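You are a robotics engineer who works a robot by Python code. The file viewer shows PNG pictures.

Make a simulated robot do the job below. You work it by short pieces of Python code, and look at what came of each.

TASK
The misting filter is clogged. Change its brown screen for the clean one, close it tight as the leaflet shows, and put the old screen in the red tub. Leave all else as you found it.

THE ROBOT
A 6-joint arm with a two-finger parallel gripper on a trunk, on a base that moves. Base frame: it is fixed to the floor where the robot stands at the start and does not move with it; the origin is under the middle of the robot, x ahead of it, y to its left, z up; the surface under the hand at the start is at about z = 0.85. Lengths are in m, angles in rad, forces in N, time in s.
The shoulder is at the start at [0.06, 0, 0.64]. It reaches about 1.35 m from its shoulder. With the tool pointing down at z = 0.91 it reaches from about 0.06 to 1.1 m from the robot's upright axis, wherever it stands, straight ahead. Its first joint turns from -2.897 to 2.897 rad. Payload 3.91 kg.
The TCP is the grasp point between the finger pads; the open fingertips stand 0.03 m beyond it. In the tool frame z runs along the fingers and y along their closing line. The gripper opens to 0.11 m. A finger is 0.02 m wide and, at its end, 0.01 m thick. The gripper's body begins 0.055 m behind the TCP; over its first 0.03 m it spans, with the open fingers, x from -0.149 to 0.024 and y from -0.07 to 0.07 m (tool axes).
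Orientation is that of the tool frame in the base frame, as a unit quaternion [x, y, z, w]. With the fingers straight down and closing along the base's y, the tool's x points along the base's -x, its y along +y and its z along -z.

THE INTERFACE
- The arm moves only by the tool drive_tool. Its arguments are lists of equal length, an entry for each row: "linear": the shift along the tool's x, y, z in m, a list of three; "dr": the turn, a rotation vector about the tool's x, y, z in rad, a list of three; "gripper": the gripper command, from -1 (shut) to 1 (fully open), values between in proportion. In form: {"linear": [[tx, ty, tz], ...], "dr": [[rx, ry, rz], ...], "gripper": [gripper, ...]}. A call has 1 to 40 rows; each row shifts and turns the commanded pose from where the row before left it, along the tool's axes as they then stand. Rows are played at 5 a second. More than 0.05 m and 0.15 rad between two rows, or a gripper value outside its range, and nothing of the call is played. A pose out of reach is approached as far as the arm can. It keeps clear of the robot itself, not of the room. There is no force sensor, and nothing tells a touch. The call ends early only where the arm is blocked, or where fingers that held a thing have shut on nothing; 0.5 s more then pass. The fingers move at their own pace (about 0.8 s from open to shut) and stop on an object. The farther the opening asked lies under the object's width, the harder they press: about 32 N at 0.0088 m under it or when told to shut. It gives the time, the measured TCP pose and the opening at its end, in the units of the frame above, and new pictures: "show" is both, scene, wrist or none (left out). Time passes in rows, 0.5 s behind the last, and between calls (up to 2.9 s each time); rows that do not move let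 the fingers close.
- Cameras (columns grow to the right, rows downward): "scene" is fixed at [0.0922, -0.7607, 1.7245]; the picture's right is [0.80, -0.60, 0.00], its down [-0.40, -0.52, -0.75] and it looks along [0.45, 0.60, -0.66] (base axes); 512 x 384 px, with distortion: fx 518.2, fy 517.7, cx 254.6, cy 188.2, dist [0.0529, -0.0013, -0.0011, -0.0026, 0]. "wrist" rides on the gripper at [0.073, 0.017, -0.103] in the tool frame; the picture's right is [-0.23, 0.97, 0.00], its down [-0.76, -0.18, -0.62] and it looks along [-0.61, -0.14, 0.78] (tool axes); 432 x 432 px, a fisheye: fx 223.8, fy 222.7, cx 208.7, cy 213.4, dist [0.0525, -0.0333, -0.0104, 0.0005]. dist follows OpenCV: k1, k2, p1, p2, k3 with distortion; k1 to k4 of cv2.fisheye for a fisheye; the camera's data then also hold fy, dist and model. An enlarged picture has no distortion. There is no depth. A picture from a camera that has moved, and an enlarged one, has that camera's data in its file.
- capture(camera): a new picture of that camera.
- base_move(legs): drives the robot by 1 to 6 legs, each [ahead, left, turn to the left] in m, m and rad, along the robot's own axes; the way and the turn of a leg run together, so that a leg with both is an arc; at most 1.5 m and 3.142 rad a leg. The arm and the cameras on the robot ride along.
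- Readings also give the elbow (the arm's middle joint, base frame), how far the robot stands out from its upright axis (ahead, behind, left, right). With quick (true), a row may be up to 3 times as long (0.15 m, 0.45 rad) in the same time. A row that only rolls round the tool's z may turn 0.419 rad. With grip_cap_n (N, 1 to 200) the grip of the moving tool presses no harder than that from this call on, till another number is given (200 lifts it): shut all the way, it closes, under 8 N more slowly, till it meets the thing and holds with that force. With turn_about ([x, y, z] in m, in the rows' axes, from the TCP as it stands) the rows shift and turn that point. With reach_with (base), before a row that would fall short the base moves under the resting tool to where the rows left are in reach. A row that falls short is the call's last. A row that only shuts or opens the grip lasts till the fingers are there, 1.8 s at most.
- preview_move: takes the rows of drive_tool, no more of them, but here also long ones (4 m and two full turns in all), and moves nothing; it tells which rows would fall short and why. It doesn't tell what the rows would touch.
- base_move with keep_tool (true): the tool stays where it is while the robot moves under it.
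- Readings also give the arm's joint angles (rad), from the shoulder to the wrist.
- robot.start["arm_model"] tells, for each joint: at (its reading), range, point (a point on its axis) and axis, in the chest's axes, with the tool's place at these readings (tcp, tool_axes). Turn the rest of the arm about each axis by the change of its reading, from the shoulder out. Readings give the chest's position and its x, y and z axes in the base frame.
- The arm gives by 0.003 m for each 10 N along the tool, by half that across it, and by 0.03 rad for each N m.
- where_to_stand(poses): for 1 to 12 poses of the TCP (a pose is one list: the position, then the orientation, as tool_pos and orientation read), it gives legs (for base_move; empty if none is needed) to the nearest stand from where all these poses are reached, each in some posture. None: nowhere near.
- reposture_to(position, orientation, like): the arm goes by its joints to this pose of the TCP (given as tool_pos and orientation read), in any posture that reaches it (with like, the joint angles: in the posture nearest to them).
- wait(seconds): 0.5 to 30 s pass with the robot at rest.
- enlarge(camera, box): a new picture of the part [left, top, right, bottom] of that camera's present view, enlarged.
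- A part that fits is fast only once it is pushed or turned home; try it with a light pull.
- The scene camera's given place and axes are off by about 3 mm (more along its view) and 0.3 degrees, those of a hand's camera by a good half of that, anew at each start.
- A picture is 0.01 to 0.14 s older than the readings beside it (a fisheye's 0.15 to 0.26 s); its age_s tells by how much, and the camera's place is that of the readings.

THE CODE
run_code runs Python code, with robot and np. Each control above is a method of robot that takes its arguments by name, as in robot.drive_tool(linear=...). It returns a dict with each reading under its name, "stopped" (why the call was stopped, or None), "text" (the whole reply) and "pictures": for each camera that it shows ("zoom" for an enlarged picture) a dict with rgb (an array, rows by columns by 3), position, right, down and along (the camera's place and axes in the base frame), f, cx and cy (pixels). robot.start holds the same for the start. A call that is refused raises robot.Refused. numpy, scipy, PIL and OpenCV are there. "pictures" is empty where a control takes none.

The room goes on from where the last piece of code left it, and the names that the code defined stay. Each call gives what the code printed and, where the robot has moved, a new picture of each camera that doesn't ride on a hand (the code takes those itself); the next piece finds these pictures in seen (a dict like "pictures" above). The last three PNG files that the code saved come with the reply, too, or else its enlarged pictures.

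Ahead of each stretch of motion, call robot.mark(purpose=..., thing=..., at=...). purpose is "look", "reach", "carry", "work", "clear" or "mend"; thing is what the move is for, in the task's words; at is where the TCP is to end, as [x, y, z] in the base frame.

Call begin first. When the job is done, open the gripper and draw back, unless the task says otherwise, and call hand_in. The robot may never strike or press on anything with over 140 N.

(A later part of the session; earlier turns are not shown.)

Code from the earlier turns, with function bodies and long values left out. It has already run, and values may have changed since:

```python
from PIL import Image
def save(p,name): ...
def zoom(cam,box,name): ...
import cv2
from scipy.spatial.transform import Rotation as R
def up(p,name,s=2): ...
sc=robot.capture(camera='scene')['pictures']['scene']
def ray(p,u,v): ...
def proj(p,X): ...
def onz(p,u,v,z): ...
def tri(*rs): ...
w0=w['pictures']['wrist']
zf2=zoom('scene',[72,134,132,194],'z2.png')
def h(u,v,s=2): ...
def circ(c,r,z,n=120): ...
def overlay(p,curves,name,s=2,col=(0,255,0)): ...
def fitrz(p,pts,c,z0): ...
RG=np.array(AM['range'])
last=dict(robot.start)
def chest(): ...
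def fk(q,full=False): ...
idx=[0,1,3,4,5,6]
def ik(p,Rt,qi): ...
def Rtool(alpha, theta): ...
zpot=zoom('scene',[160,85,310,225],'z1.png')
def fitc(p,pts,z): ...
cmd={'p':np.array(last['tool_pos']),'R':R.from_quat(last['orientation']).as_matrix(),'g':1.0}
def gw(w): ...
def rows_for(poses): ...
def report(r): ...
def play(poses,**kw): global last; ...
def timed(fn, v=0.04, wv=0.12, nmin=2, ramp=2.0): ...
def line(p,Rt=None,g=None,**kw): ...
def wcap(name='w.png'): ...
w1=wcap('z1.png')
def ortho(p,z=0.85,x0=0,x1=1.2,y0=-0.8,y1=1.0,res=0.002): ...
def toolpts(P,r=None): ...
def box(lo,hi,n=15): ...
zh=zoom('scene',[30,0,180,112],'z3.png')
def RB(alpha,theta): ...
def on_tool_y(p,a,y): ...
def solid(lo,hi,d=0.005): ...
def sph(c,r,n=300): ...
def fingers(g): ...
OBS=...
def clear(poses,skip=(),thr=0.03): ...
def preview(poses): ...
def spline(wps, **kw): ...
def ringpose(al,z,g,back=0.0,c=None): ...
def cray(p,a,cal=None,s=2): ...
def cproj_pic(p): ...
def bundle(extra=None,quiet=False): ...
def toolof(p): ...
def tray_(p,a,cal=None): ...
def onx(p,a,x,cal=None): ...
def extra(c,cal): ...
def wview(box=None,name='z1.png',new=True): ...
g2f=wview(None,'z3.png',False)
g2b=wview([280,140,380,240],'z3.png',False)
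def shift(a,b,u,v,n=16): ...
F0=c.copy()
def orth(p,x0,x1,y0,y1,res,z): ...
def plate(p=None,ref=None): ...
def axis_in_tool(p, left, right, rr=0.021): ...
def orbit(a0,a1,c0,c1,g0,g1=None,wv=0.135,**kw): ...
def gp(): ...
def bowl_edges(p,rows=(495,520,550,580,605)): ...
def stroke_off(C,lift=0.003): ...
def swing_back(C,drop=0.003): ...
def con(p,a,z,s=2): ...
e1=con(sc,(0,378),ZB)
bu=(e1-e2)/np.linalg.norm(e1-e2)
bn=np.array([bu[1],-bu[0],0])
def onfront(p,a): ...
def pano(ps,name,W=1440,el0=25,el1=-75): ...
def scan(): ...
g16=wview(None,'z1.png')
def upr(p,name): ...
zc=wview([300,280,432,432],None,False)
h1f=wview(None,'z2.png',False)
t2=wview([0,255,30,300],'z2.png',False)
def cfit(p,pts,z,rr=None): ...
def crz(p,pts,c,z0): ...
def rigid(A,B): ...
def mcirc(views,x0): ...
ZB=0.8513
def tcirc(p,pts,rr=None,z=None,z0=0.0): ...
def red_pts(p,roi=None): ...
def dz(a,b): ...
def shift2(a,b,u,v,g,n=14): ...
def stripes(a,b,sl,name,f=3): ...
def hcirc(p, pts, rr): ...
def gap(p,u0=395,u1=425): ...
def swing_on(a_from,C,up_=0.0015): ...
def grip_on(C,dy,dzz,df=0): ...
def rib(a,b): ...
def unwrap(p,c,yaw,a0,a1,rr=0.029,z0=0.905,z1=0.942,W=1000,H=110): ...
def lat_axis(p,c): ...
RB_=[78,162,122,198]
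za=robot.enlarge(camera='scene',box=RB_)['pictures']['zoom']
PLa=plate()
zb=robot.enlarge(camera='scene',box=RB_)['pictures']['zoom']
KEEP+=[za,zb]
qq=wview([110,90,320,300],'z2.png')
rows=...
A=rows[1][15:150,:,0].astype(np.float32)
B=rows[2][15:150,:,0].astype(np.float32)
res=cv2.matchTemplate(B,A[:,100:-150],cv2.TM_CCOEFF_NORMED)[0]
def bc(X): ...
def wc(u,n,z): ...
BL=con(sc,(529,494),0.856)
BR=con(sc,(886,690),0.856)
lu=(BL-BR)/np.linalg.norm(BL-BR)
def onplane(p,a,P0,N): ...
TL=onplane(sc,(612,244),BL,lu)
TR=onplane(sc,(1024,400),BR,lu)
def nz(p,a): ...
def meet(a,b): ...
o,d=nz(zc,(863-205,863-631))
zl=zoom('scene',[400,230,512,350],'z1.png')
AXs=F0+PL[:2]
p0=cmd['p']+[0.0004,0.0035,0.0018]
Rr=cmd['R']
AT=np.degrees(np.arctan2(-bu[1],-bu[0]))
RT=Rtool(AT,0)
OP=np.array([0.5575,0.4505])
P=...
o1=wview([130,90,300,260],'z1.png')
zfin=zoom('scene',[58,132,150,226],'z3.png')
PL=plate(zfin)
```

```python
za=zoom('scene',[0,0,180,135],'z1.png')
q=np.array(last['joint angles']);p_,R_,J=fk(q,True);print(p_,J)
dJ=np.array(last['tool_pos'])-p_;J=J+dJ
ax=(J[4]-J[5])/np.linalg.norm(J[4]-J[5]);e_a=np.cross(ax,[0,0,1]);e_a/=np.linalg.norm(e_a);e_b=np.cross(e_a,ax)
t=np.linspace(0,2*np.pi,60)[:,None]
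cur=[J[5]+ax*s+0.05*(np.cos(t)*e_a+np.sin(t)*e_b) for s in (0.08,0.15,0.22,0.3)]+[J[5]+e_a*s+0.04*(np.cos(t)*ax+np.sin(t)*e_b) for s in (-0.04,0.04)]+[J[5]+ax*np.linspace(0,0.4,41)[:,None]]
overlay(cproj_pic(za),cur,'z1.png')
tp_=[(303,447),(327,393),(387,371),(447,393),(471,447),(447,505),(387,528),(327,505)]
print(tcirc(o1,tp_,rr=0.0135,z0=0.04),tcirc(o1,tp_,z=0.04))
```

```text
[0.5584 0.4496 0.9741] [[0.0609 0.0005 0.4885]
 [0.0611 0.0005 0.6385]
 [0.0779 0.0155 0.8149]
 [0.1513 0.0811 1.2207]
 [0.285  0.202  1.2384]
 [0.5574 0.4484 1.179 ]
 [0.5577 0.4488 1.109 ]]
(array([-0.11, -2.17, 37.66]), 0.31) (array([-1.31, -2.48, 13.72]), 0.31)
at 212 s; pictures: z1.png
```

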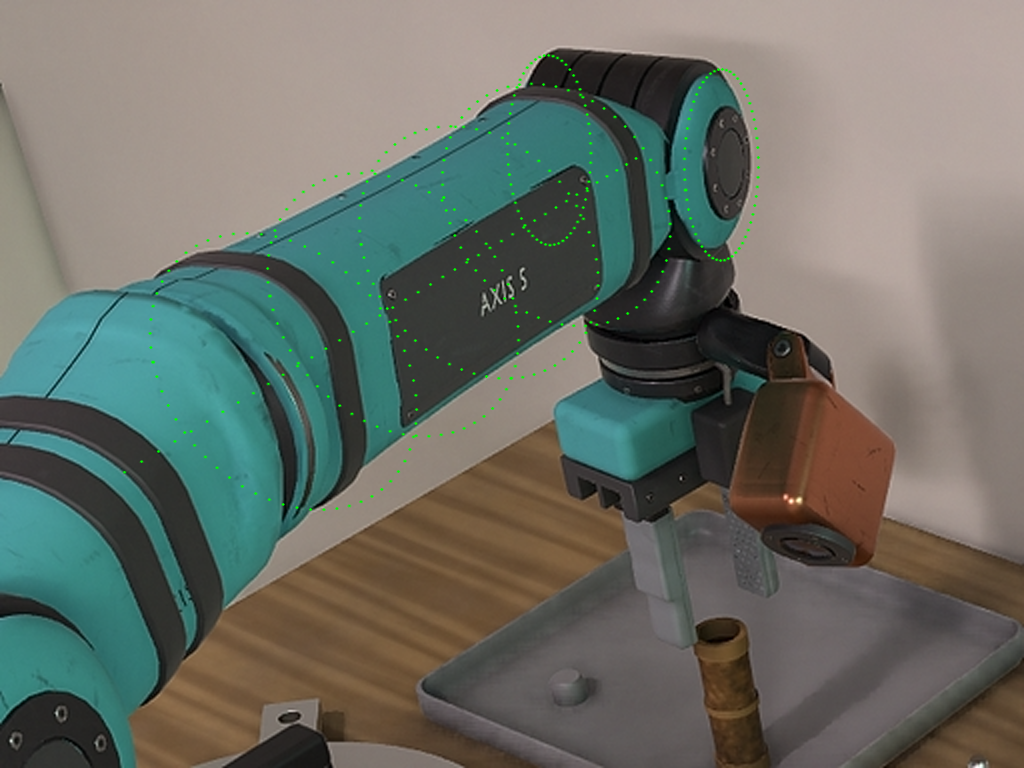

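```python
Bm=np.stack([bu,bn,[0,0,1.]],1);E0=np.array([e1[0],e1[1],0])
def dbox(Q,lo,hi):
    lo=np.array(lo);hi=np.array(hi);d=np.maximum(lo-Q,Q-hi);return np.linalg.norm(np.maximum(d,0),axis=1)+np.minimum(d.max(1),0)
def dcyl(W,x,y,r,zt):
    dr=np.hypot(W[:,0]-x,W[:,1]-y)-r;dz=W[:,2]-zt
    return np.where((dr<0)&(dz<0),np.maximum(dr,dz),np.hypot(np.maximum(dr,0),np.maximum(dz,0)))
potc=cfit(zpot,[(233,255),(270,335),(380,392),(500,408),(700,360),(786,250),(700,135),(510,94),(330,135)],1.04)[0];print(potc,bc(np.r_[potc[:2],0]))
lugs=[con(zpot,a,1.04) for a in [(178,316),(634,437),(820,176),(404,78)]];print([bc(l) for l in lugs])
def leafframe():
    global LF,LL,LW
    lv=(TL+TR-BL-BR)/2;lv-=lu*(lv@lu);LL=np.linalg.norm(lv)+0.004;lv/=np.linalg.norm(lv);LF=np.stack([lu,lv,np.cross(lu,lv)],1);LW=np.linalg.norm(BL-BR)
leafframe();NW=0.60;SHN,SHZ=0.375,1.365
def dists(W):
    Q=(W-E0)@Bm
    return {'wall':NW-Q[:,1],'shelf':dbox(Q,[-1.3,SHN,SHZ],[0.3,0.7,1.8]),'bench':dbox(Q,[-1.2,0,0.80],[0.25,0.7,ZB]),
     'leaflet':dbox((W-BR)@LF,[0,0,-0.004],[LW,LL,0.004]),'pot':np.min([dcyl(W,potc[0],potc[1],0.118,1.043)]+[dcyl(W,l[0],l[1],0.022,1.066) for l in lugs],0),'filter':dcyl(W,AXs[0],AXs[1],0.03,1.032)}
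HP=np.vstack([solid([-0.024,-0.07,-0.10],[0.024,0.07,-0.055],0.012),solid([-0.16,-0.04,-0.15],[-0.085,0.04,-0.055],0.02),solid([-0.1,-0.015,-0.16],[-0.03,0.015,-0.125],0.015),solid([0.055,-0.005,-0.135],[0.10,0.04,-0.09],0.015),solid([-0.011,-0.04,-0.055],[0.011,0.04,0.03],0.011)])
SCR=0.088
def body(p,Rt,q,screen=True):
    p_,_,J=fk(q,True);J=J+(p-p_);ax=(J[4]-J[5])/np.linalg.norm(J[4]-J[5])
    out={'hand':(p+HP@Rt.T,0),'neck':(p-np.linspace(0.11,0.205,5)[:,None]*Rt[:,2],0.04),'wrist':(J[5][None],0.056),'fore':(J[5]+ax*np.linspace(0.03,0.33,21)[:,None],0.05),'fore2':(np.linspace(J[5]+ax*0.34,J[3],8),0.07),'upper':(np.linspace(J[1],J[3],25),0.065)}
    if screen: out['screen']=(p+np.linspace(0.02,SCR-0.01,6)[:,None]*Rt[:,2],0.015)
    return out
def clear2(poses,q=None,thr=0.06,screen=True,verbose=True):
    q=np.array(last['joint angles']) if q is None else q;out={};Qs=[]
    for k,(p,Rt,g) in enumerate(poses):
        q,e=ik(p,Rt,q);Qs.append(q)
        if e>1e-3 or np.any(q[idx]<RG[idx,0]) or np.any(q[idx]>RG[idx,1]): print('reach',k,e,q)
        for pn,(W,rr) in body(p,Rt,q,screen).items():
            for on,d in dists(W).items():
                d=d.min()-rr
                if d<out.get((pn,on),(thr,))[0]: out[(pn,on)]=(round(float(d),3),k)
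    if verbose: print(out)
    return np.array(Qs)
for u,n,z in [(-0.95,0.48,1.0),(-0.95,0.48,1.03),(-0.95,0.48,1.06),(-0.9,0.47,1.02),(-0.7,0.49,1.07),(-0.55,0.49,1.07)]:
    print((u,n,z),wc(u,n,z));Qs=clear2([(wc(u,n,z),RT,-1)]);print(Qs[0],fk(Qs[0],True)[2][3:6].round(3).tolist())
```

```text
[0.6603 0.0756 0.117 ] [-0.4979  0.3312  0.    ]
[array([-0.4171,  0.2106,  1.04  ]), array([-0.6167,  0.2478,  1.04  ]), array([-0.5824,  0.4469,  1.04  ]), array([-0.3816,  0.4111,  1.04  ])]
(-0.95, 0.48, 1.0) [ 0.9505 -0.3016  1.    ]
{('hand', 'wall'): (0.05, 0), ('fore', 'leaflet'): (0.009, 0), ('fore2', 'pot'): (0.043, 0), ('upper', 'bench'): (0.018, 0), ('screen', 'bench'): (0.056, 0)}
[0.3278 0.6733 0.     0.7367 0.0003 1.7302 0.9053] [[0.446, -0.13, 1.073], [0.603, -0.183, 1.146], [0.951, -0.302, 1.205]]
(-0.95, 0.48, 1.03) [ 0.9505 -0.3016  1.03  ]
{('hand', 'wall'): (0.05, 0), ('fore', 'leaflet'): (0.023, 0), ('fore2', 'leaflet'): (0.06, 0), ('fore2', 'pot'): (0.04, 0), ('upper', 'bench'): (0.009, 0)}
[0.3278 0.7016 0.     0.6292 0.0003 1.8093 0.9053] [[0.457, -0.134, 1.061], [0.608, -0.185, 1.147], [0.951, -0.302, 1.235]]
(-0.95, 0.48, 1.06) [ 0.9505 -0.3016  1.06  ]
{('hand', 'wall'): (0.05, 0), ('neck', 'shelf'): (0.06, 0), ('wrist', 'shelf'): (0.044, 0), ('fore', 'shelf'): (0.06, 0), ('fore', 'leaflet'): (0.03, 0), ('fore2', 'leaflet'): (0.052, 0), ('fore2', 'pot'): (0.034, 0), ('upper', 'bench'): (-0.007, 0)}
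[0.3278 0.7494 0.     0.4827 0.0003 1.908  0.9053] [[0.476, -0.14, 1.04], [0.618, -0.189, 1.142], [0.951, -0.302, 1.265]]
(-0.9, 0.47, 1.02) [ 0.9245 -0.2578  1.02  ]
{('hand', 'wall'): (0.06, 0), ('hand', 'leaflet'): (0.051, 0), ('fore', 'leaflet'): (0.036, 0), ('fore2', 'pot'): (0.058, 0), ('upper', 'bench'): (0.041, 0)}
[0.291  0.5809 0.     0.8583 0.0002 1.701  0.9421] [[0.41, -0.104, 1.108], [0.571, -0.152, 1.177], [0.925, -0.258, 1.225]]
(-0.7, 0.49, 1.07) [ 0.8771 -0.0624  1.07  ]
{('hand', 'wall'): (0.04, 0), ('neck', 'shelf'): (0.05, 0), ('wrist', 'wall'): (0.054, 0), ('wrist', 'shelf'): (0.034, 0), ('fore', 'shelf'): (0.044, 0)}
[ 0.0771  0.4127  0.      1.0347 -0.0001  1.6927  1.1559] [[0.341, -0.021, 1.163], [0.509, -0.034, 1.23], [0.877, -0.062, 1.275]]
(-0.55, 0.49, 1.07) [0.8274 0.0791 1.07  ]
{('hand', 'wall'): (0.04, 0), ('hand', 'pot'): (-0.0, 0), ('neck', 'shelf'): (0.05, 0), ('wrist', 'wall'): (0.054, 0), ('wrist', 'shelf'): (0.034, 0), ('fore', 'shelf'): (0.042, 0), ('screen', 'pot'): (0.017, 0)}
[-0.1023  0.3145  0.      1.1793 -0.0004  1.6464  1.3353] [[0.288, 0.024, 1.188], [0.458, 0.041, 1.247], [0.827, 0.079, 1.275]]
at 212 s; pictures: none, as the robot has not moved
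```

```python
def floor(p,z=0.0):
    x0,x1,y0,y1,res=-0.7,0.9,-1.4,0.4,0.003
    im=ortho(cproj_pic(p),z,x0,x1,y0,y1,res)
    f=lambda X:(int((y1-X[1])/res),int((x1-X[0])/res))
    for s in (0,0.2,0.4): cv2.circle(im,f(np.array([-0.0036,0.005])-bu[:2]*s),int(0.305/res),(255,0,255),1)
    cv2.line(im,f(wc(0.2,0,0)),f(wc(-1.17,0,0)),(255,0,0),1);return im
Image.fromarray(np.vstack([np.hstack([floor(w0),floor(w1)]),np.hstack([floor(h1f),floor(g2f)])])).save('z1.png')
print(bc([-0.0036,0.005,0]))
z=wview([0,150,60,300],'z2.png',False)
```

```text
[-0.3444 -0.3186  0.    ]
at 212 s; pictures: z1.png, z2.png
```

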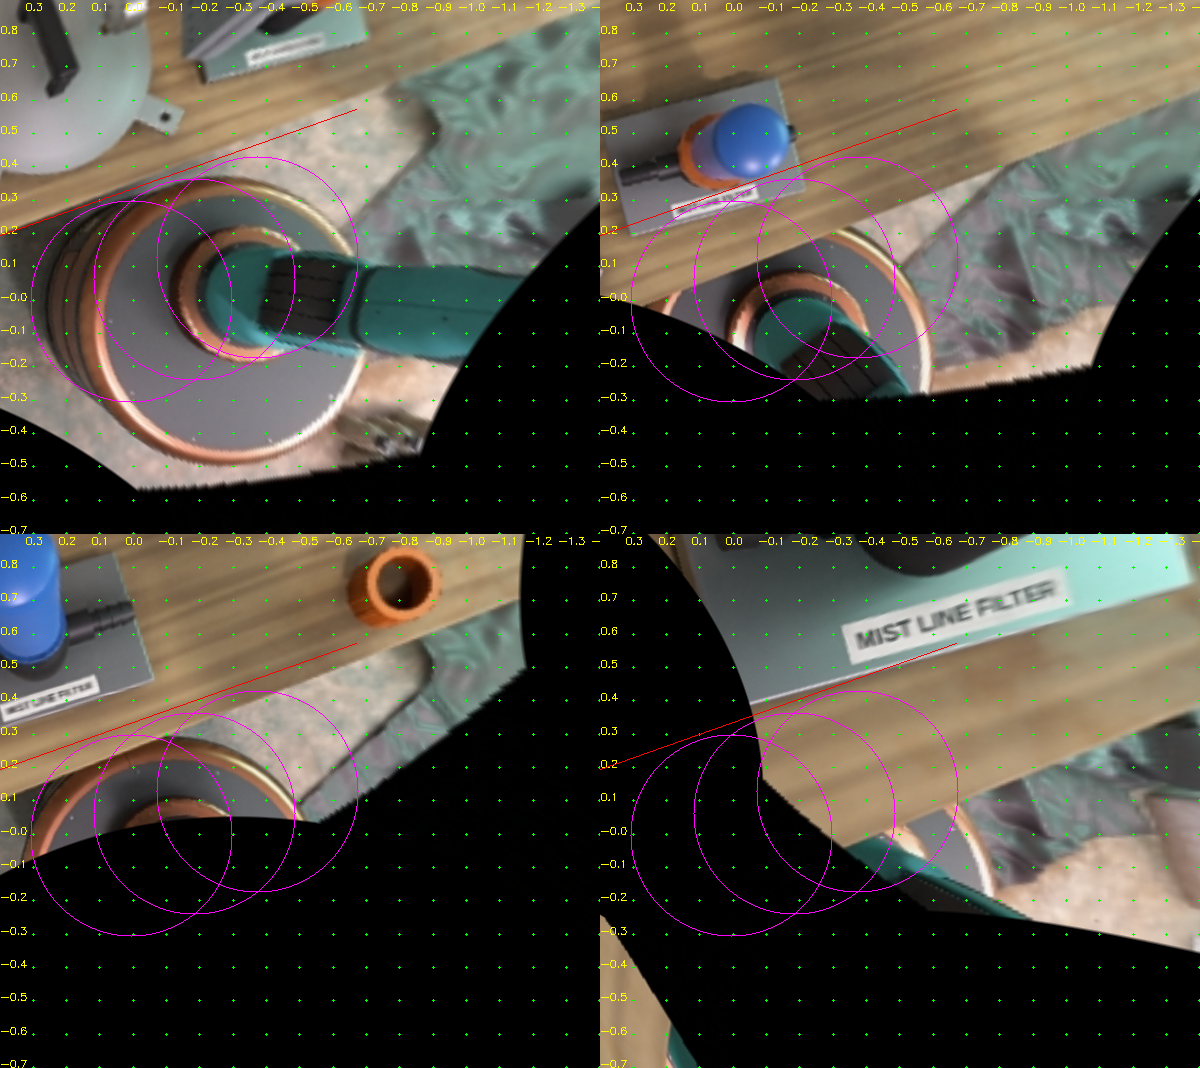

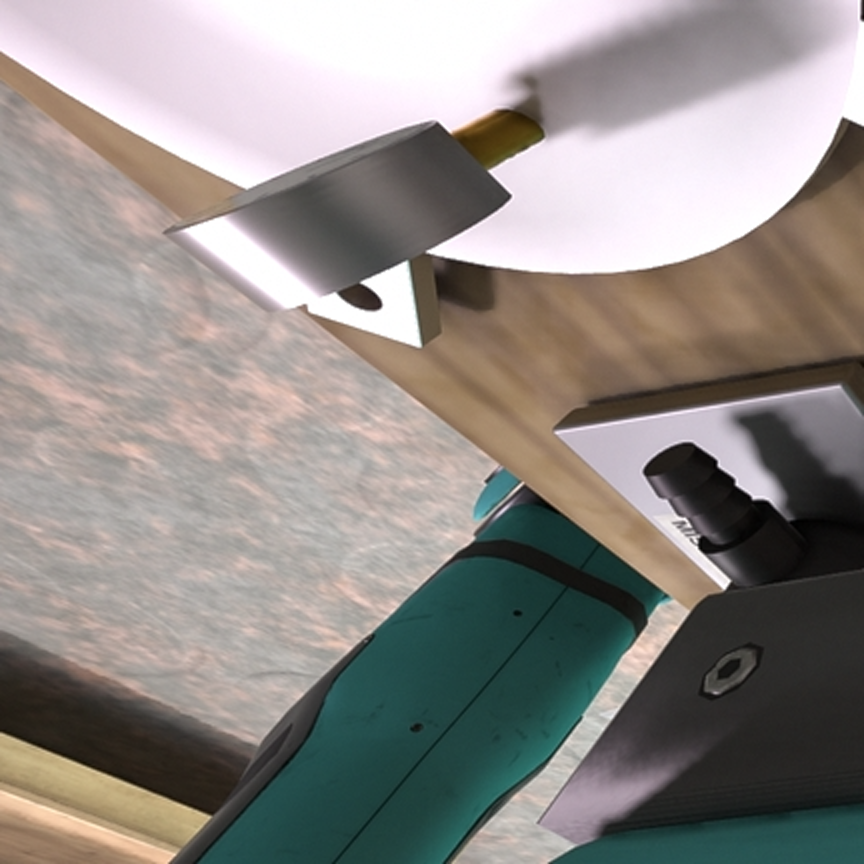

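```python
AU=AT+180
off=cmd['R']@np.array([-0.0007,-0.0023,0]);tg=cmd['p']+off+[0,0,-0.034]
r=play(line(tg,RT,gw(0.036),v=0.02)+[(tg,RT,gw(0.033)),(tg,RT,-1)])
cmd['p']=cmd['p']+[0.0015,0.0003,0.0008]
robot.mark(purpose='carry',thing='brown screen (to the red tub)',at=wc(-0.9,0.48,0.99).tolist())
P=spline([(cmd['p']+[0,0,0.06],RT,-1),(wc(-0.25,0.47,1.10),RB(AU,30),-1),(wc(-0.42,0.495,1.115),RB(AU,45),-1),(wc(-0.60,0.495,1.115),RB(AU,45),-1)],rad=0.04,v=0.035)
Qs=clear2(P);print(len(P),Qs[-1]);preview(P)
print(np.array([bc(p[0]) for p in P]).round(3))
o2=wview([130,90,300,260],'z1.png')
```

```text
t 213.9 stopped None pos [0.5584, 0.45, 0.9378] err mm [ 2.8  0.9 -0.2] rot err deg [ 0.    0.   -0.39] w 0.0255 q [-0.735, 0.129, 0.0, 1.663, 0.0, 1.346, 1.976]
{('screen', 'bench'): (0.003, 0), ('wrist', 'shelf'): (0.034, 8), ('fore', 'shelf'): (0.042, 8), ('neck', 'shelf'): (0.05, 8), ('hand', 'wall'): (0.035, 19), ('hand', 'shelf'): (0.031, 19), ('hand', 'pot'): (0.02, 11), ('screen', 'pot'): (0.011, 16), ('wrist', 'wall'): (0.049, 19)}
20 [-0.226   0.2883  0.      1.2439 -0.7811  1.5183  1.4653]
every row is in reach
[[-0.111  0.358  0.947]
 [-0.111  0.358  0.973]
 [-0.121  0.366  1.003]
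 [-0.143  0.383  1.022]
 [-0.166  0.402  1.039]
 [-0.189  0.42   1.055]
 [-0.212  0.439  1.072]
 [-0.235  0.457  1.088]
 [-0.264  0.47   1.099]
 [-0.297  0.477  1.104]
 [-0.33   0.482  1.107]
 [-0.364  0.487  1.11 ]
 [-0.397  0.491  1.113]
 [-0.431  0.494  1.115]
 [-0.465  0.495  1.115]
 [-0.498  0.495  1.115]
 [-0.532  0.495  1.115]
 [-0.566  0.495  1.115]
 [-0.592  0.495  1.115]
 [-0.6    0.495  1.115]]
view 73 true-cmd mm [-0.2 -0.4  0.8] [ 0.04  0.1  -0.36]
at 214 s; pictures: scene, z1.png
```

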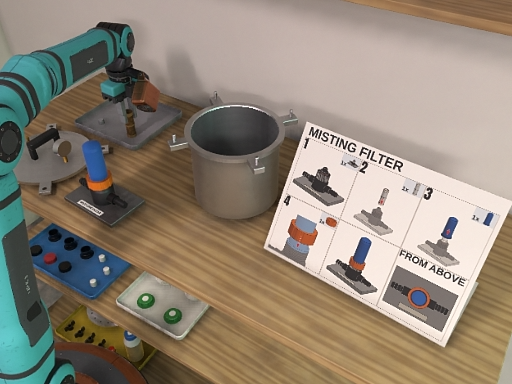

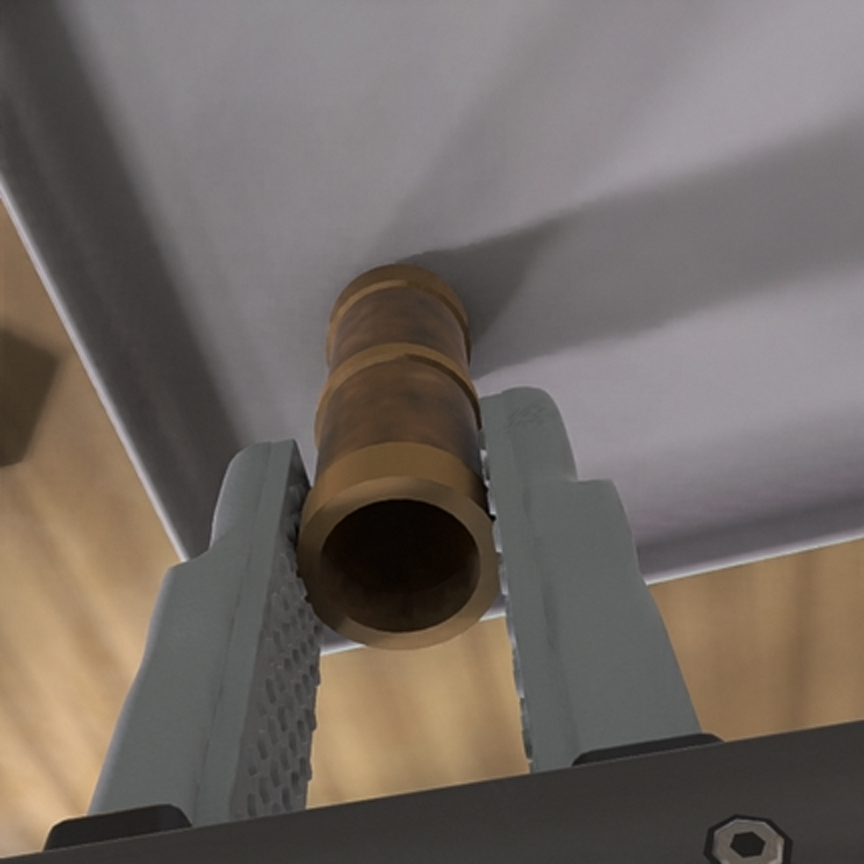

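```python
tp1,R1=toolof(w1)
def on_ty(a,y):
    o,d=cray(zh,a);o=R1.T@(o-tp1);d=R1.T@d;return o+d*(y-o[1])/d[1]
for y in (-0.03,-0.04): print([on_ty(a,y).round(3).tolist() for a in [(765,316),(648,185),(680,75),(808,205)]])
poly=np.array([[-0.112,-0.05],[-0.15,-0.062],[-0.158,-0.09],[-0.11,-0.148],[-0.08,-0.155],[-0.03,-0.15],[-0.03,-0.115],[-0.075,-0.10],[-0.112,-0.05]])
hp=np.vstack([np.linspace(a,b,5) for a,b in zip(poly,poly[1:])])
HP=np.vstack([solid([-0.024,-0.07,-0.10],[0.024,0.07,-0.055],0.012),solid([0.055,-0.005,-0.135],[0.10,0.04,-0.09],0.015),solid([-0.011,-0.034,-0.055],[0.011,0.034,0.03],0.011)]+[np.c_[hp[:,0],np.full(len(hp),y),hp[:,1]] for y in (-0.04,0,0.04)])
P=spline([(cmd['p']+[0,0,0.06],RT,-1),(wc(-0.23,0.46,1.11),RB(AU,35),-1),(wc(-0.36,0.492,1.135),RB(AU,52),-1)],rad=0.04,v=0.035)
Qs=clear2(P);print(len(P),Qs[-1])
r=play(P)
o3=wview(None,'z1.png');o3z=wview([130,90,300,260],'z2.png',False)
```

```text
[[-0.118, -0.03, -0.054], [-0.086, -0.03, -0.107], [-0.102, -0.03, -0.138], [-0.139, -0.03, -0.086]]
[[-0.114, -0.04, -0.059], [-0.082, -0.04, -0.111], [-0.098, -0.04, -0.142], [-0.134, -0.04, -0.091]]
{('screen', 'bench'): (0.003, 0), ('wrist', 'shelf'): (0.034, 8), ('fore', 'shelf'): (0.042, 7), ('neck', 'shelf'): (0.05, 8), ('screen', 'pot'): (0.036, 9), ('hand', 'wall'): (0.038, 12), ('hand', 'shelf'): (0.05, 12), ('hand', 'pot'): (0.047, 11), ('wrist', 'wall'): (0.052, 12)}
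13 [-0.5633  0.311   0.      1.2101 -0.9036  1.7781  1.6723]
t 217.0 stopped None pos [0.7656, 0.2572, 1.1347] err mm [-0.7 -1.8 -0.3] rot err deg [ 0.28  0.12 -0.28] w 0.0255 q [-0.56, 0.304, 0.0, 1.218, -0.899, 1.777, 1.676]
view 74 true-cmd mm [-1.5 -1.8  0. ] [ 0.06  0.21 -0.25]
at 217 s; pictures: scene, z1.png, z2.png
```

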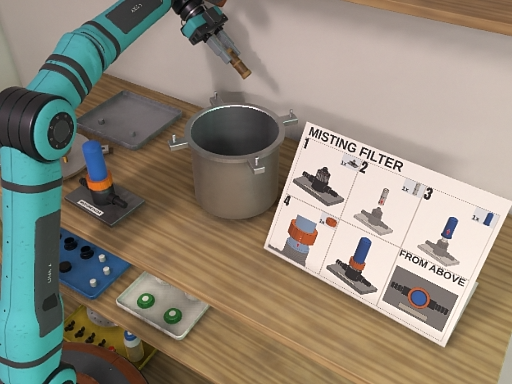

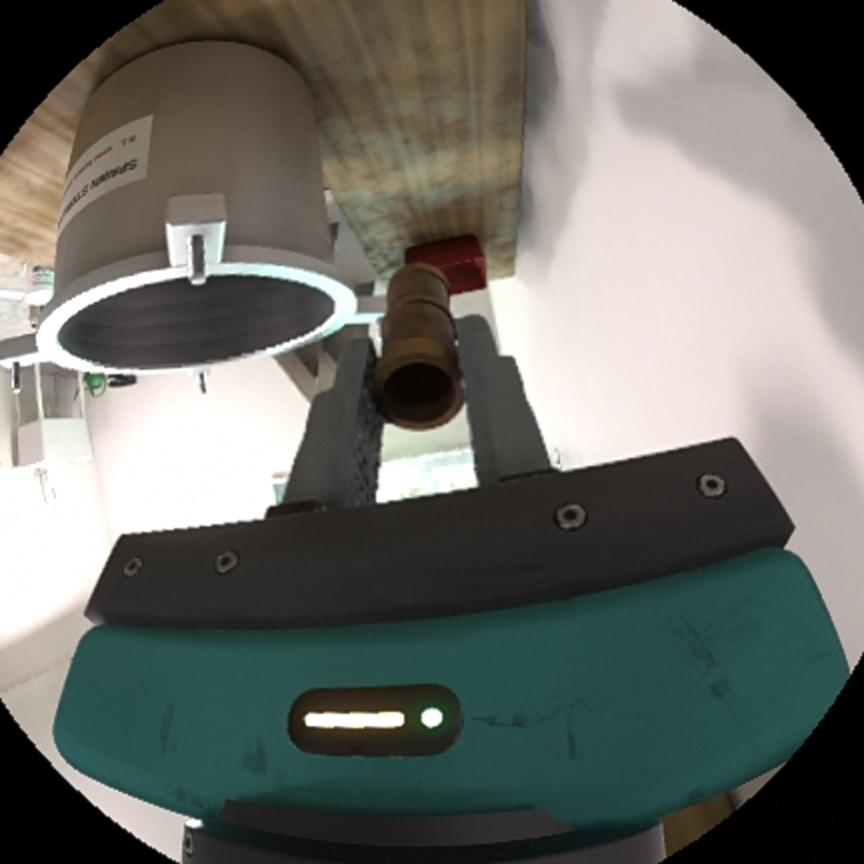

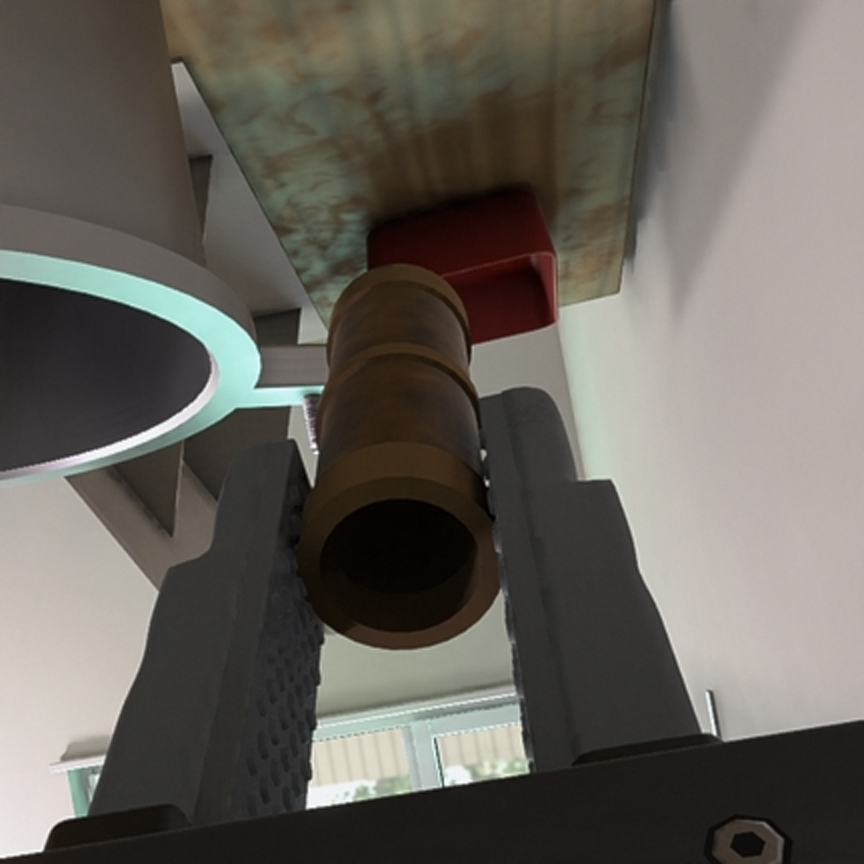

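```python
o3t=wview([195,105,255,160],'z1.png',False)
im=cv2.resize(o3t['rgb'],None,fx=2,fy=2,interpolation=cv2.INTER_CUBIC);Image.fromarray((255*(im/255.)**0.6).astype(np.uint8)).save('z1.png')
print('foot',[bc(con(o3z,a,ZB)) for a in [(372,230),(450,206),(528,186)]])
print('bench back edge',[bc(con(o3z,a,ZB)) for a in [(655,5),(620,292)]],bc(con(o3,(526,10),ZB)))
print('stand',[bc(con(o3z,a,0.855)) for a in [(183,62),(325,325)]])
for z in (0.90,0.91,0.92,0.93): print(z,[bc(con(o3z,a,z)) for a in [(445,276),(540,253),(554,260),(557,318),(475,344)]])
o,d=nz(o3z,(710,692));print('bracket',bc(onplane(o3z,(710,692),wc(0,0.625,0),bn)))
print('leaflet left edge',[bc(onplane(o3z,a,BL,lu)) for a in [(66,478),(158,590)]],bc(BL),bc(TL))
```

```text
foot [array([-0.9241,  0.4384,  0.8513]), array([-0.9163,  0.4951,  0.8513]), array([-0.915 ,  0.5491,  0.8513])]
bench back edge [array([-0.7457,  0.615 ,  0.8513]), array([-1.1906,  0.6326,  0.8513])] [-0.4787  0.6048  0.8513]
stand [array([-0.6839,  0.3888,  0.855 ]), array([-1.0837,  0.3671,  0.855 ])]
0.9 [array([-0.9093,  0.4835,  0.9   ]), array([-0.9081,  0.5486,  0.9   ]), array([-0.9272,  0.5582,  0.9   ]), array([-1.0619,  0.5624,  0.9   ]), array([-1.0835,  0.4923,  0.9   ])]
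0.91 [array([-0.8815,  0.4845,  0.91  ]), array([-0.8803,  0.5469,  0.91  ]), array([-0.8987,  0.5561,  0.91  ]), array([-1.0278,  0.5601,  0.91  ]), array([-1.0486,  0.4929,  0.91  ])]
0.92 [array([-0.8538,  0.4854,  0.92  ]), array([-0.8526,  0.5451,  0.92  ]), array([-0.8702,  0.554 ,  0.92  ]), array([-0.9937,  0.5578,  0.92  ]), array([-1.0136,  0.4935,  0.92  ])]
0.93 [array([-0.826 ,  0.4864,  0.93  ]), array([-0.8249,  0.5434,  0.93  ]), array([-0.8417,  0.5518,  0.93  ]), array([-0.9596,  0.5555,  0.93  ]), array([-0.9786,  0.4941,  0.93  ])]
bracket [-1.0332  0.625   1.2214]
leaflet left edge [array([-0.6726,  0.3007,  1.0371]), array([-0.6744,  0.3349,  1.0969])] [-0.6674  0.2011  0.856 ] [-0.6749  0.3441  1.1175]
at 217 s; pictures: z1.png
```

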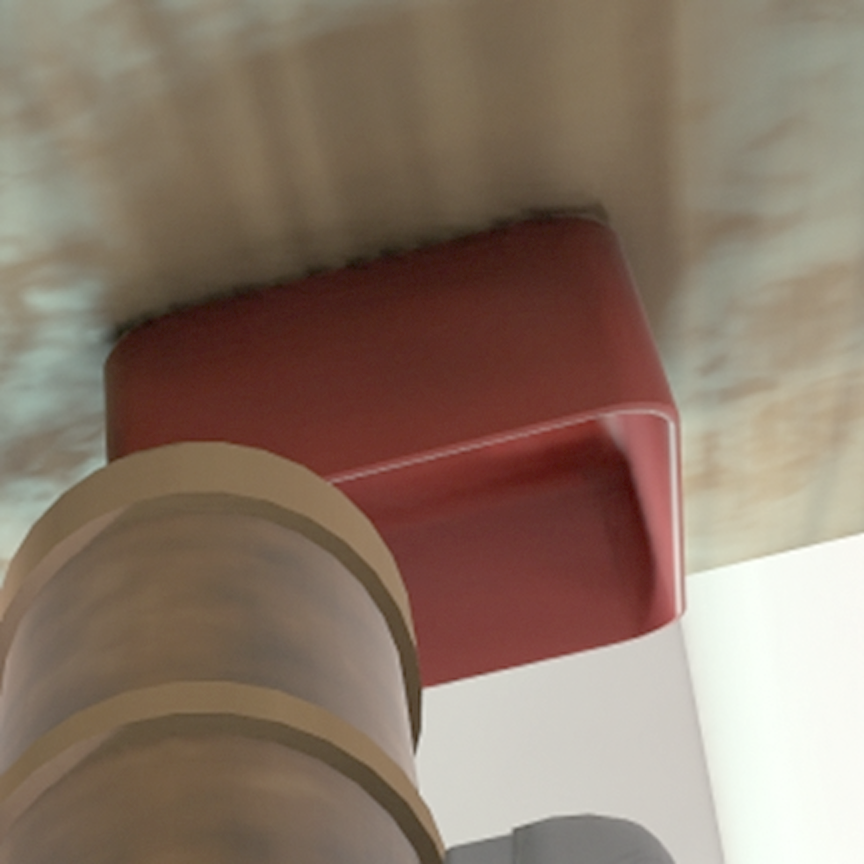

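```python
cur=[np.linspace(a,b,40) for a,b in((BL,BR),(BR,TR),(TR,TL),(TL,BL))]
ims=[]
for p,sl in ((w1,np.s_[200*5:350*5,0:90*5]),(g16,np.s_[195*5:345*5,0:130*5])):
    overlay(cproj_pic(p),cur,'tmp.png',s=5);ims.append(np.array(Image.open('tmp.png'))[sl])
import os;os.remove('tmp.png')
Image.fromarray(np.hstack(ims)).save('z1.png')
overlay(cproj_pic(o3z),cur,'z2.png')
from scipy.optimize import minimize
NW=0.612;SCR=0.086
def pose_of(x):
    Rt=RB(x[3],x[4])@R.from_rotvec([0,0,np.radians(x[5])]).as_matrix();return wc(*x[:3])-0.046*Rt[:,2],Rt
qg=np.array([0.25,0.5,0,0.95,-0.4,1.6,1.0])
def cons(x):
    p,Rt=pose_of(x);q,e=ik(p,Rt,qg);out=[]
    for pn,(W,rr) in body(p,Rt,q).items():
        for on,d in dists(W).items(): out.append(min(d.min()-rr,0.2)-(0.015 if pn=='fore' else 0.028))
    return np.array(out)*100
S_=np.array([.01,.01,.01,10,3,10])
for uc in (-0.955,-0.97,-0.985):
    s=minimize(lambda y:y[2]+0.002*y[5]**2,np.array([uc,0.48,0.98,AU,25,0])/S_,constraints={'type':'ineq','fun':lambda y:cons(y*S_)},bounds=[(uc/.01,uc/.01),(48.5,50),(87,110),(8,20),(0,20),(-3,3)],method='SLSQP',options={'maxiter':30,'eps':0.02})
    x=s.x*S_;p,Rt=pose_of(x);print(x,'bottom',bc(p+SCR*Rt[:,2]));print(clear2([(p,Rt,-1)],qg))
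```

```text
[ -0.955    0.485    0.9407 157.6239  12.9631  12.5428] bottom [-0.961   0.4917  0.9017]
{('hand', 'wall'): (0.028, 0), ('hand', 'leaflet'): (0.047, 0), ('fore', 'leaflet'): (0.015, 0), ('upper', 'bench'): (0.058, 0), ('screen', 'bench'): (0.045, 0)}
[[ 0.3245  0.5356  0.      1.0089 -0.0146  1.369   0.2865]]
[ -0.97     0.485    0.9428 171.2903  15.0709  21.0974] bottom [-0.9749  0.4942  0.9042]
{('hand', 'wall'): (0.028, 0), ('hand', 'leaflet'): (0.035, 0), ('neck', 'leaflet'): (0.056, 0), ('wrist', 'leaflet'): (0.052, 0), ('fore', 'leaflet'): (0.015, 0), ('screen', 'bench'): (0.048, 0)}
[[0.3546 0.539  0.     1.0037 0.0544 1.339  0.1603]]
[ -0.985   0.5     0.87  200.      0.     30.   ] bottom [-0.985  0.5    0.83 ]
{('hand', 'wall'): (-0.045, 0), ('hand', 'bench'): (0.035, 0), ('wrist', 'wall'): (0.056, 0), ('fore', 'leaflet'): (-0.05, 0), ('fore2', 'leaflet'): (0.02, 0), ('fore2', 'pot'): (0.037, 0), ('upper', 'bench'): (0.001, 0), ('screen', 'bench'): (-0.026, 0)}
[[ 0.3431  0.7319  0.      0.7905  0.0006  1.6168 -0.1683]]
at 217 s; pictures: z1.png, z2.png
```

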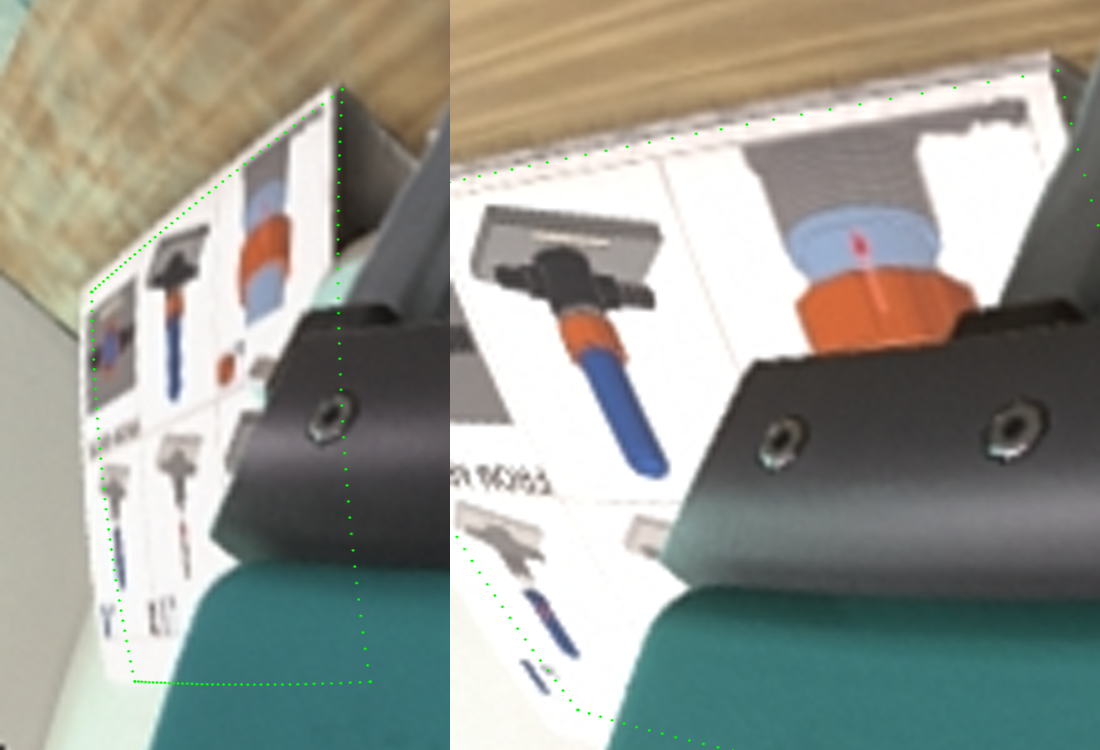

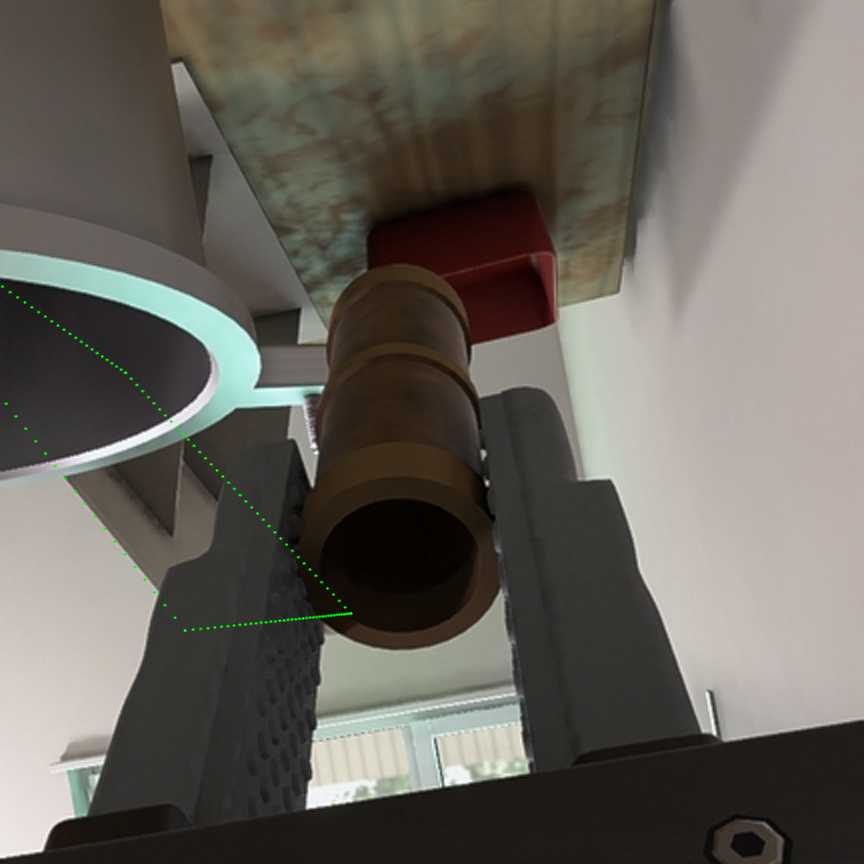

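```python
TRn,e=tri(cray(sc,(1024,400)),cray(w1,(43,672)),cray(g16,(38,684)));print(bc(TRn),e)
BRn,e=tri(cray(zl,(553,748)),cray(w1,(32,517)));print(bc(BRn),e)
BLn,e=tri(cray(sc,(529,494)),cray(w1,(133,437)),cray(g16,(239,417)));print(bc(BLn),e)
TLn=con(sc,(612,244),TRn[2]);print(bc(TLn),bc(TRn+BLn-BRn))
BL,BR,TR=BLn,BRn,TRn;TL=TRn+BLn-BRn;TL[2]=TR[2]=max(TL[2],TR[2],1.1175);lu=(BL-BR)*[1,1,0];lu/=np.linalg.norm(lu);leafframe();print('top z',(BR+LF[:,1]*LL)[2])
for x in ([-0.975,0.487,0.955,150,15,20],[-0.975,0.487,0.96,160,18,30],[-0.98,0.485,0.96,165,18,40],[-0.98,0.485,0.955,165,18,45]):
    p,Rt=pose_of(x);print(x,bc(p+SCR*Rt[:,2]));print(clear2([(p,Rt,-1)],qg))
```

```text
[-1.0948  0.321   1.1194] [0.0039, 0.0029, 0.0056]
[-1.0877  0.1727  0.8613] [0.0006, 0.0006]
[-0.6694  0.1989  0.858 ] [0.001, 0.0021, 0.0023]
[-0.6763  0.3415  1.1194] [-0.6766  0.3473  1.1161]
top z 1.1245629953534872
[-0.975, 0.487, 0.955, 150, 15, 20] [-0.9829  0.4937  0.9164]
{('hand', 'wall'): (0.056, 0), ('fore', 'leaflet'): (0.013, 0), ('upper', 'bench'): (0.054, 0), ('screen', 'bench'): (0.06, 0)}
[[ 0.3305  0.5537  0.      0.957  -0.0501  1.3717  0.5459]]
[-0.975, 0.487, 0.96, 160, 18, 30] [-0.9828  0.4966  0.922 ]
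{('hand', 'leaflet'): (0.059, 0), ('fore', 'leaflet'): (0.017, 0)}
[[ 0.3431  0.5228  0.      1.0052 -0.0014  1.2972  0.53  ]]
[-0.98, 0.485, 0.96, 165, 18, 40] [-0.987   0.4952  0.922 ]
{('hand', 'leaflet'): (0.057, 0), ('wrist', 'leaflet'): (0.058, 0), ('fore', 'leaflet'): (0.017, 0)}
[[0.3566 0.5271 0.     0.9982 0.0309 1.3013 0.6001]]
[-0.98, 0.485, 0.955, 165, 18, 45] [-0.987   0.4952  0.917 ]
{('wrist', 'leaflet'): (0.054, 0), ('fore', 'leaflet'): (0.013, 0)}
[[0.3566 0.5257 0.     1.0096 0.031  1.2913 0.687 ]]
at 217 s; pictures: none, as the robot has not moved
```

```python
NW=0.605
XF=[-0.982,0.485,0.958,162,18,40];pf,Rf=pose_of(XF)
WAY=[(wc(-0.72,0.497,1.135),RB(AU,52),-1),(wc(-0.88,0.49,1.095),RB(AU+10,33)@R.from_rotvec([0,0,np.radians(8)]).as_matrix(),-1),(pf+[0,0,0.025],Rf,-1)]
P=spline(WAY,rad=0.06,v=0.03)
Qs=clear2(P);print(len(P));preview(P)
print(np.c_[np.array([bc(p[0]+SCR*p[1][:,2]) for p in P]),np.array([bc(fk(q,True)[2][5]) for q in Qs])].round(3))
```

```text
{('hand', 'wall'): (0.039, 11), ('hand', 'shelf'): (0.05, 0), ('hand', 'pot'): (0.042, 7), ('wrist', 'wall'): (0.053, 11), ('wrist', 'shelf'): (0.042, 16), ('fore', 'shelf'): (0.051, 16), ('screen', 'pot'): (0.02, 6), ('neck', 'shelf'): (0.058, 16), ('hand', 'leaflet'): (0.046, 22), ('fore', 'leaflet'): (0.034, 23)}
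24
every row is in reach
[[-0.435  0.492  1.082 -0.206  0.492  1.261]
 [-0.457  0.492  1.082 -0.228  0.492  1.261]
 [-0.486  0.493  1.082 -0.257  0.493  1.261]
 [-0.515  0.493  1.082 -0.286  0.493  1.261]
 [-0.544  0.494  1.082 -0.315  0.494  1.261]
 [-0.573  0.494  1.082 -0.344  0.494  1.261]
 [-0.602  0.494  1.082 -0.373  0.494  1.261]
 [-0.631  0.495  1.082 -0.402  0.495  1.261]
 [-0.66   0.495  1.082 -0.431  0.495  1.261]
 [-0.689  0.496  1.082 -0.46   0.496  1.261]
 [-0.719  0.496  1.082 -0.489  0.496  1.261]
 [-0.747  0.496  1.081 -0.519  0.496  1.261]
 [-0.776  0.497  1.078 -0.55   0.495  1.262]
 [-0.803  0.497  1.072 -0.583  0.493  1.263]
 [-0.828  0.497  1.064 -0.618  0.489  1.265]
 [-0.853  0.498  1.054 -0.655  0.485  1.266]
 [-0.877  0.498  1.043 -0.692  0.48   1.267]
 [-0.901  0.498  1.032 -0.731  0.474  1.267]
 [-0.922  0.498  1.017 -0.77   0.466  1.263]
 [-0.942  0.498  1.001 -0.81   0.456  1.257]
 [-0.959  0.497  0.982 -0.851  0.445  1.248]
 [-0.974  0.496  0.963 -0.893  0.434  1.236]
 [-0.986  0.495  0.949 -0.924  0.426  1.225]
 [-0.99   0.495  0.945 -0.935  0.423  1.222]]
at 217 s; pictures: scene
```

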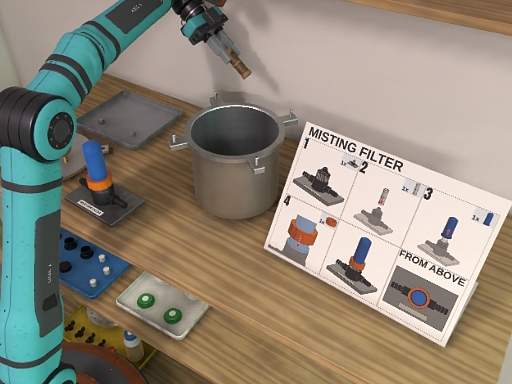

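```python
robot.mark(purpose='carry',thing='brown screen (to the red tub)',at=pf.tolist())
WAY[0]=(wc(-0.72,0.50,1.14),RB(AU,52),-1)
P=spline(WAY,rad=0.06,v=0.03);Qs=clear2(P)
r=play(P)
o4=wview(None,'z1.png')
z=zoom('scene',[200,30,512,264],'z2.png');up(z,'z2.png')
o4l=wview([0,150,110,330],'z3.png',False)
```

```text
{('hand', 'wall'): (0.036, 11), ('hand', 'shelf'): (0.046, 9), ('hand', 'pot'): (0.045, 7), ('wrist', 'wall'): (0.05, 11), ('wrist', 'shelf'): (0.04, 15), ('fore', 'shelf'): (0.049, 16), ('screen', 'pot'): (0.023, 6), ('neck', 'shelf'): (0.056, 15), ('hand', 'leaflet'): (0.046, 22), ('fore', 'leaflet'): (0.034, 23)}
t 222.7 stopped None pos [0.947, -0.3312, 1.0241] err mm [-5.3 -5.4 -2.6] rot err deg [ 0.27 -0.2  -0.53] w 0.0255 q [0.361, 0.522, 0.0, 0.962, 0.016, 1.337, 0.661]
view 75 true-cmd mm [-4.7 -4.8 -2.3] [ 0.2  -0.17 -0.48]
at 223 s; pictures: scene, z1.png, z2.png, z3.png
```

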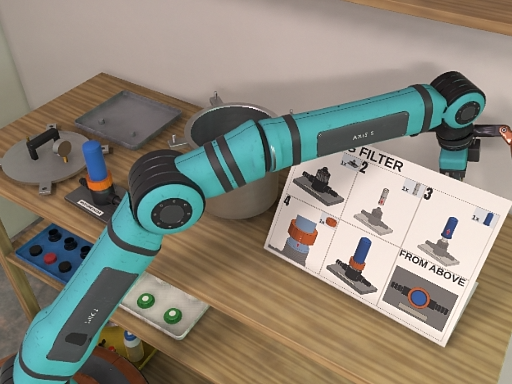

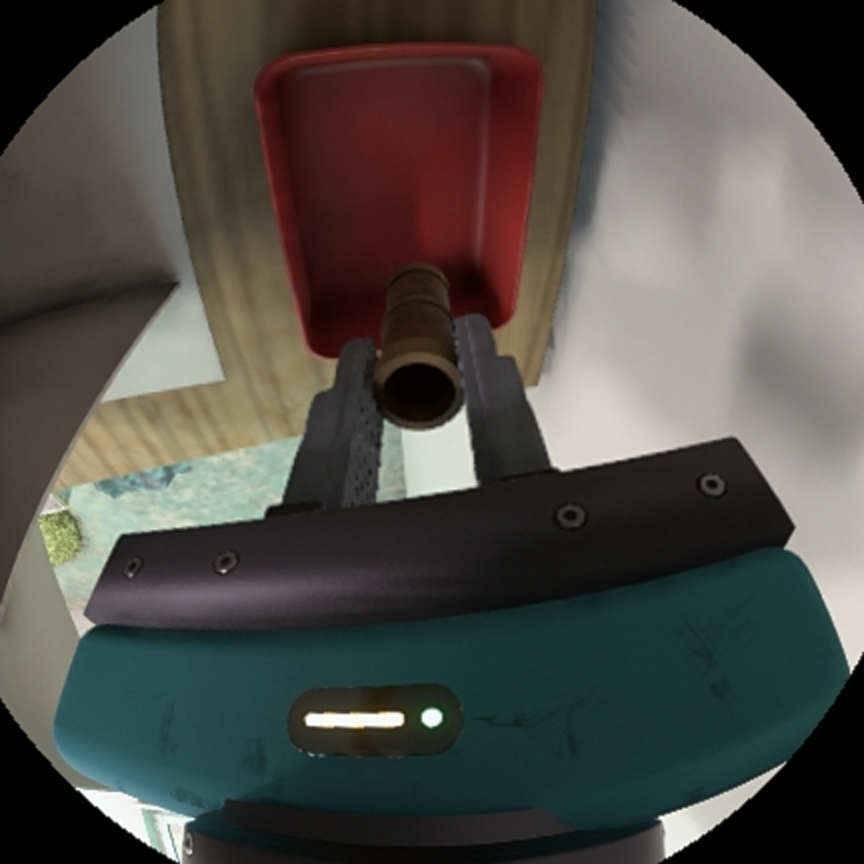

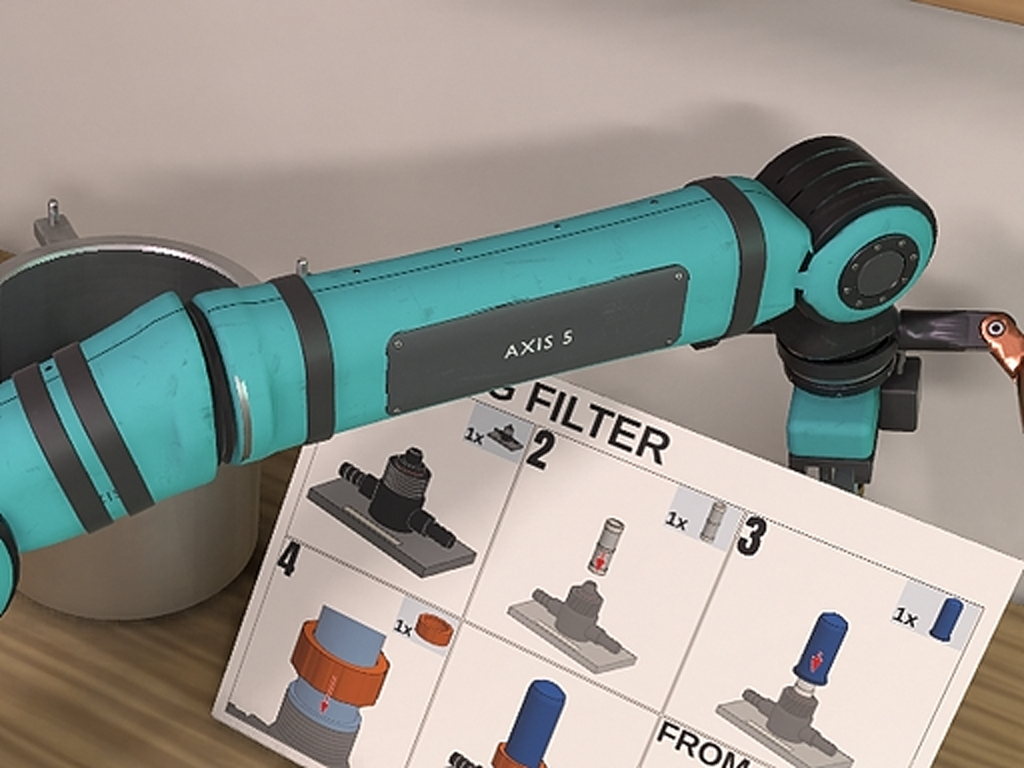

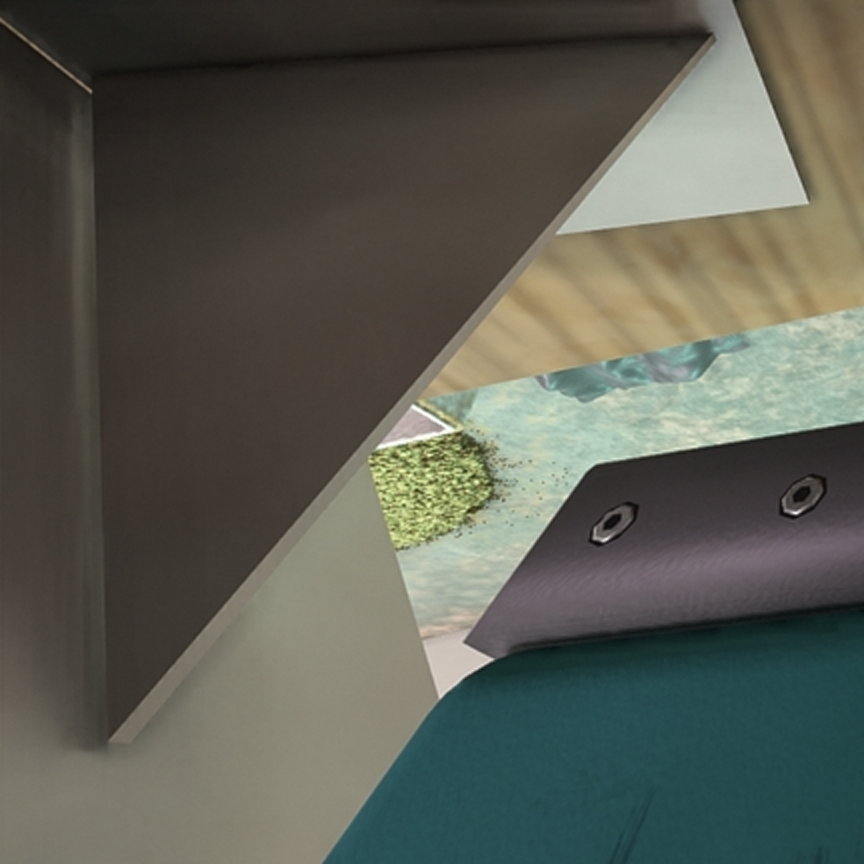

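```python
tp,Rt=toolof(o4);cmd['p']=(tp+np.array(last['tool_pos']))/2;cmd['R']=R.from_rotvec(np.radians([0.23,-0.18,-0.45])).as_matrix()@cmd['R']
print('rim',[bc(con(o4,a,0.901)).round(3).tolist() for a in [(400,42),(258,120),(295,300),(541,110),(521,280),(335,358),(497,329)]])
print('screen bottom',bc(cmd['p']+SCR*cmd['R'][:,2]),'top',bc(cmd['p']+0.006*cmd['R'][:,2]))
PUP=(cmd['p'].copy(),cmd['R'].copy())
tg=cmd['p']+[0,0,-0.028]+bn*0.004
P=line(tg,v=0.01);Qs=clear2(P)
print(bc(tg+SCR*cmd['R'][:,2]))
```

```text
rim [[-0.888, 0.491, 0.901], [-0.917, 0.43, 0.901], [-1.013, 0.433, 0.901], [-0.919, 0.559, 0.901], [-1.019, 0.562, 0.901], [-1.057, 0.449, 0.901], [-1.054, 0.551, 0.901]]
screen bottom [-0.9926  0.4886  0.9425] top [-0.9776  0.4687  1.0186]
{('hand', 'leaflet'): (0.044, 0), ('fore', 'leaflet'): (0.011, 4), ('wrist', 'leaflet'): (0.052, 4), ('neck', 'leaflet'): (0.059, 4), ('screen', 'bench'): (0.058, 4)}
[-0.9926  0.4926  0.9145]
at 223 s; pictures: none, as the robot has not moved
```

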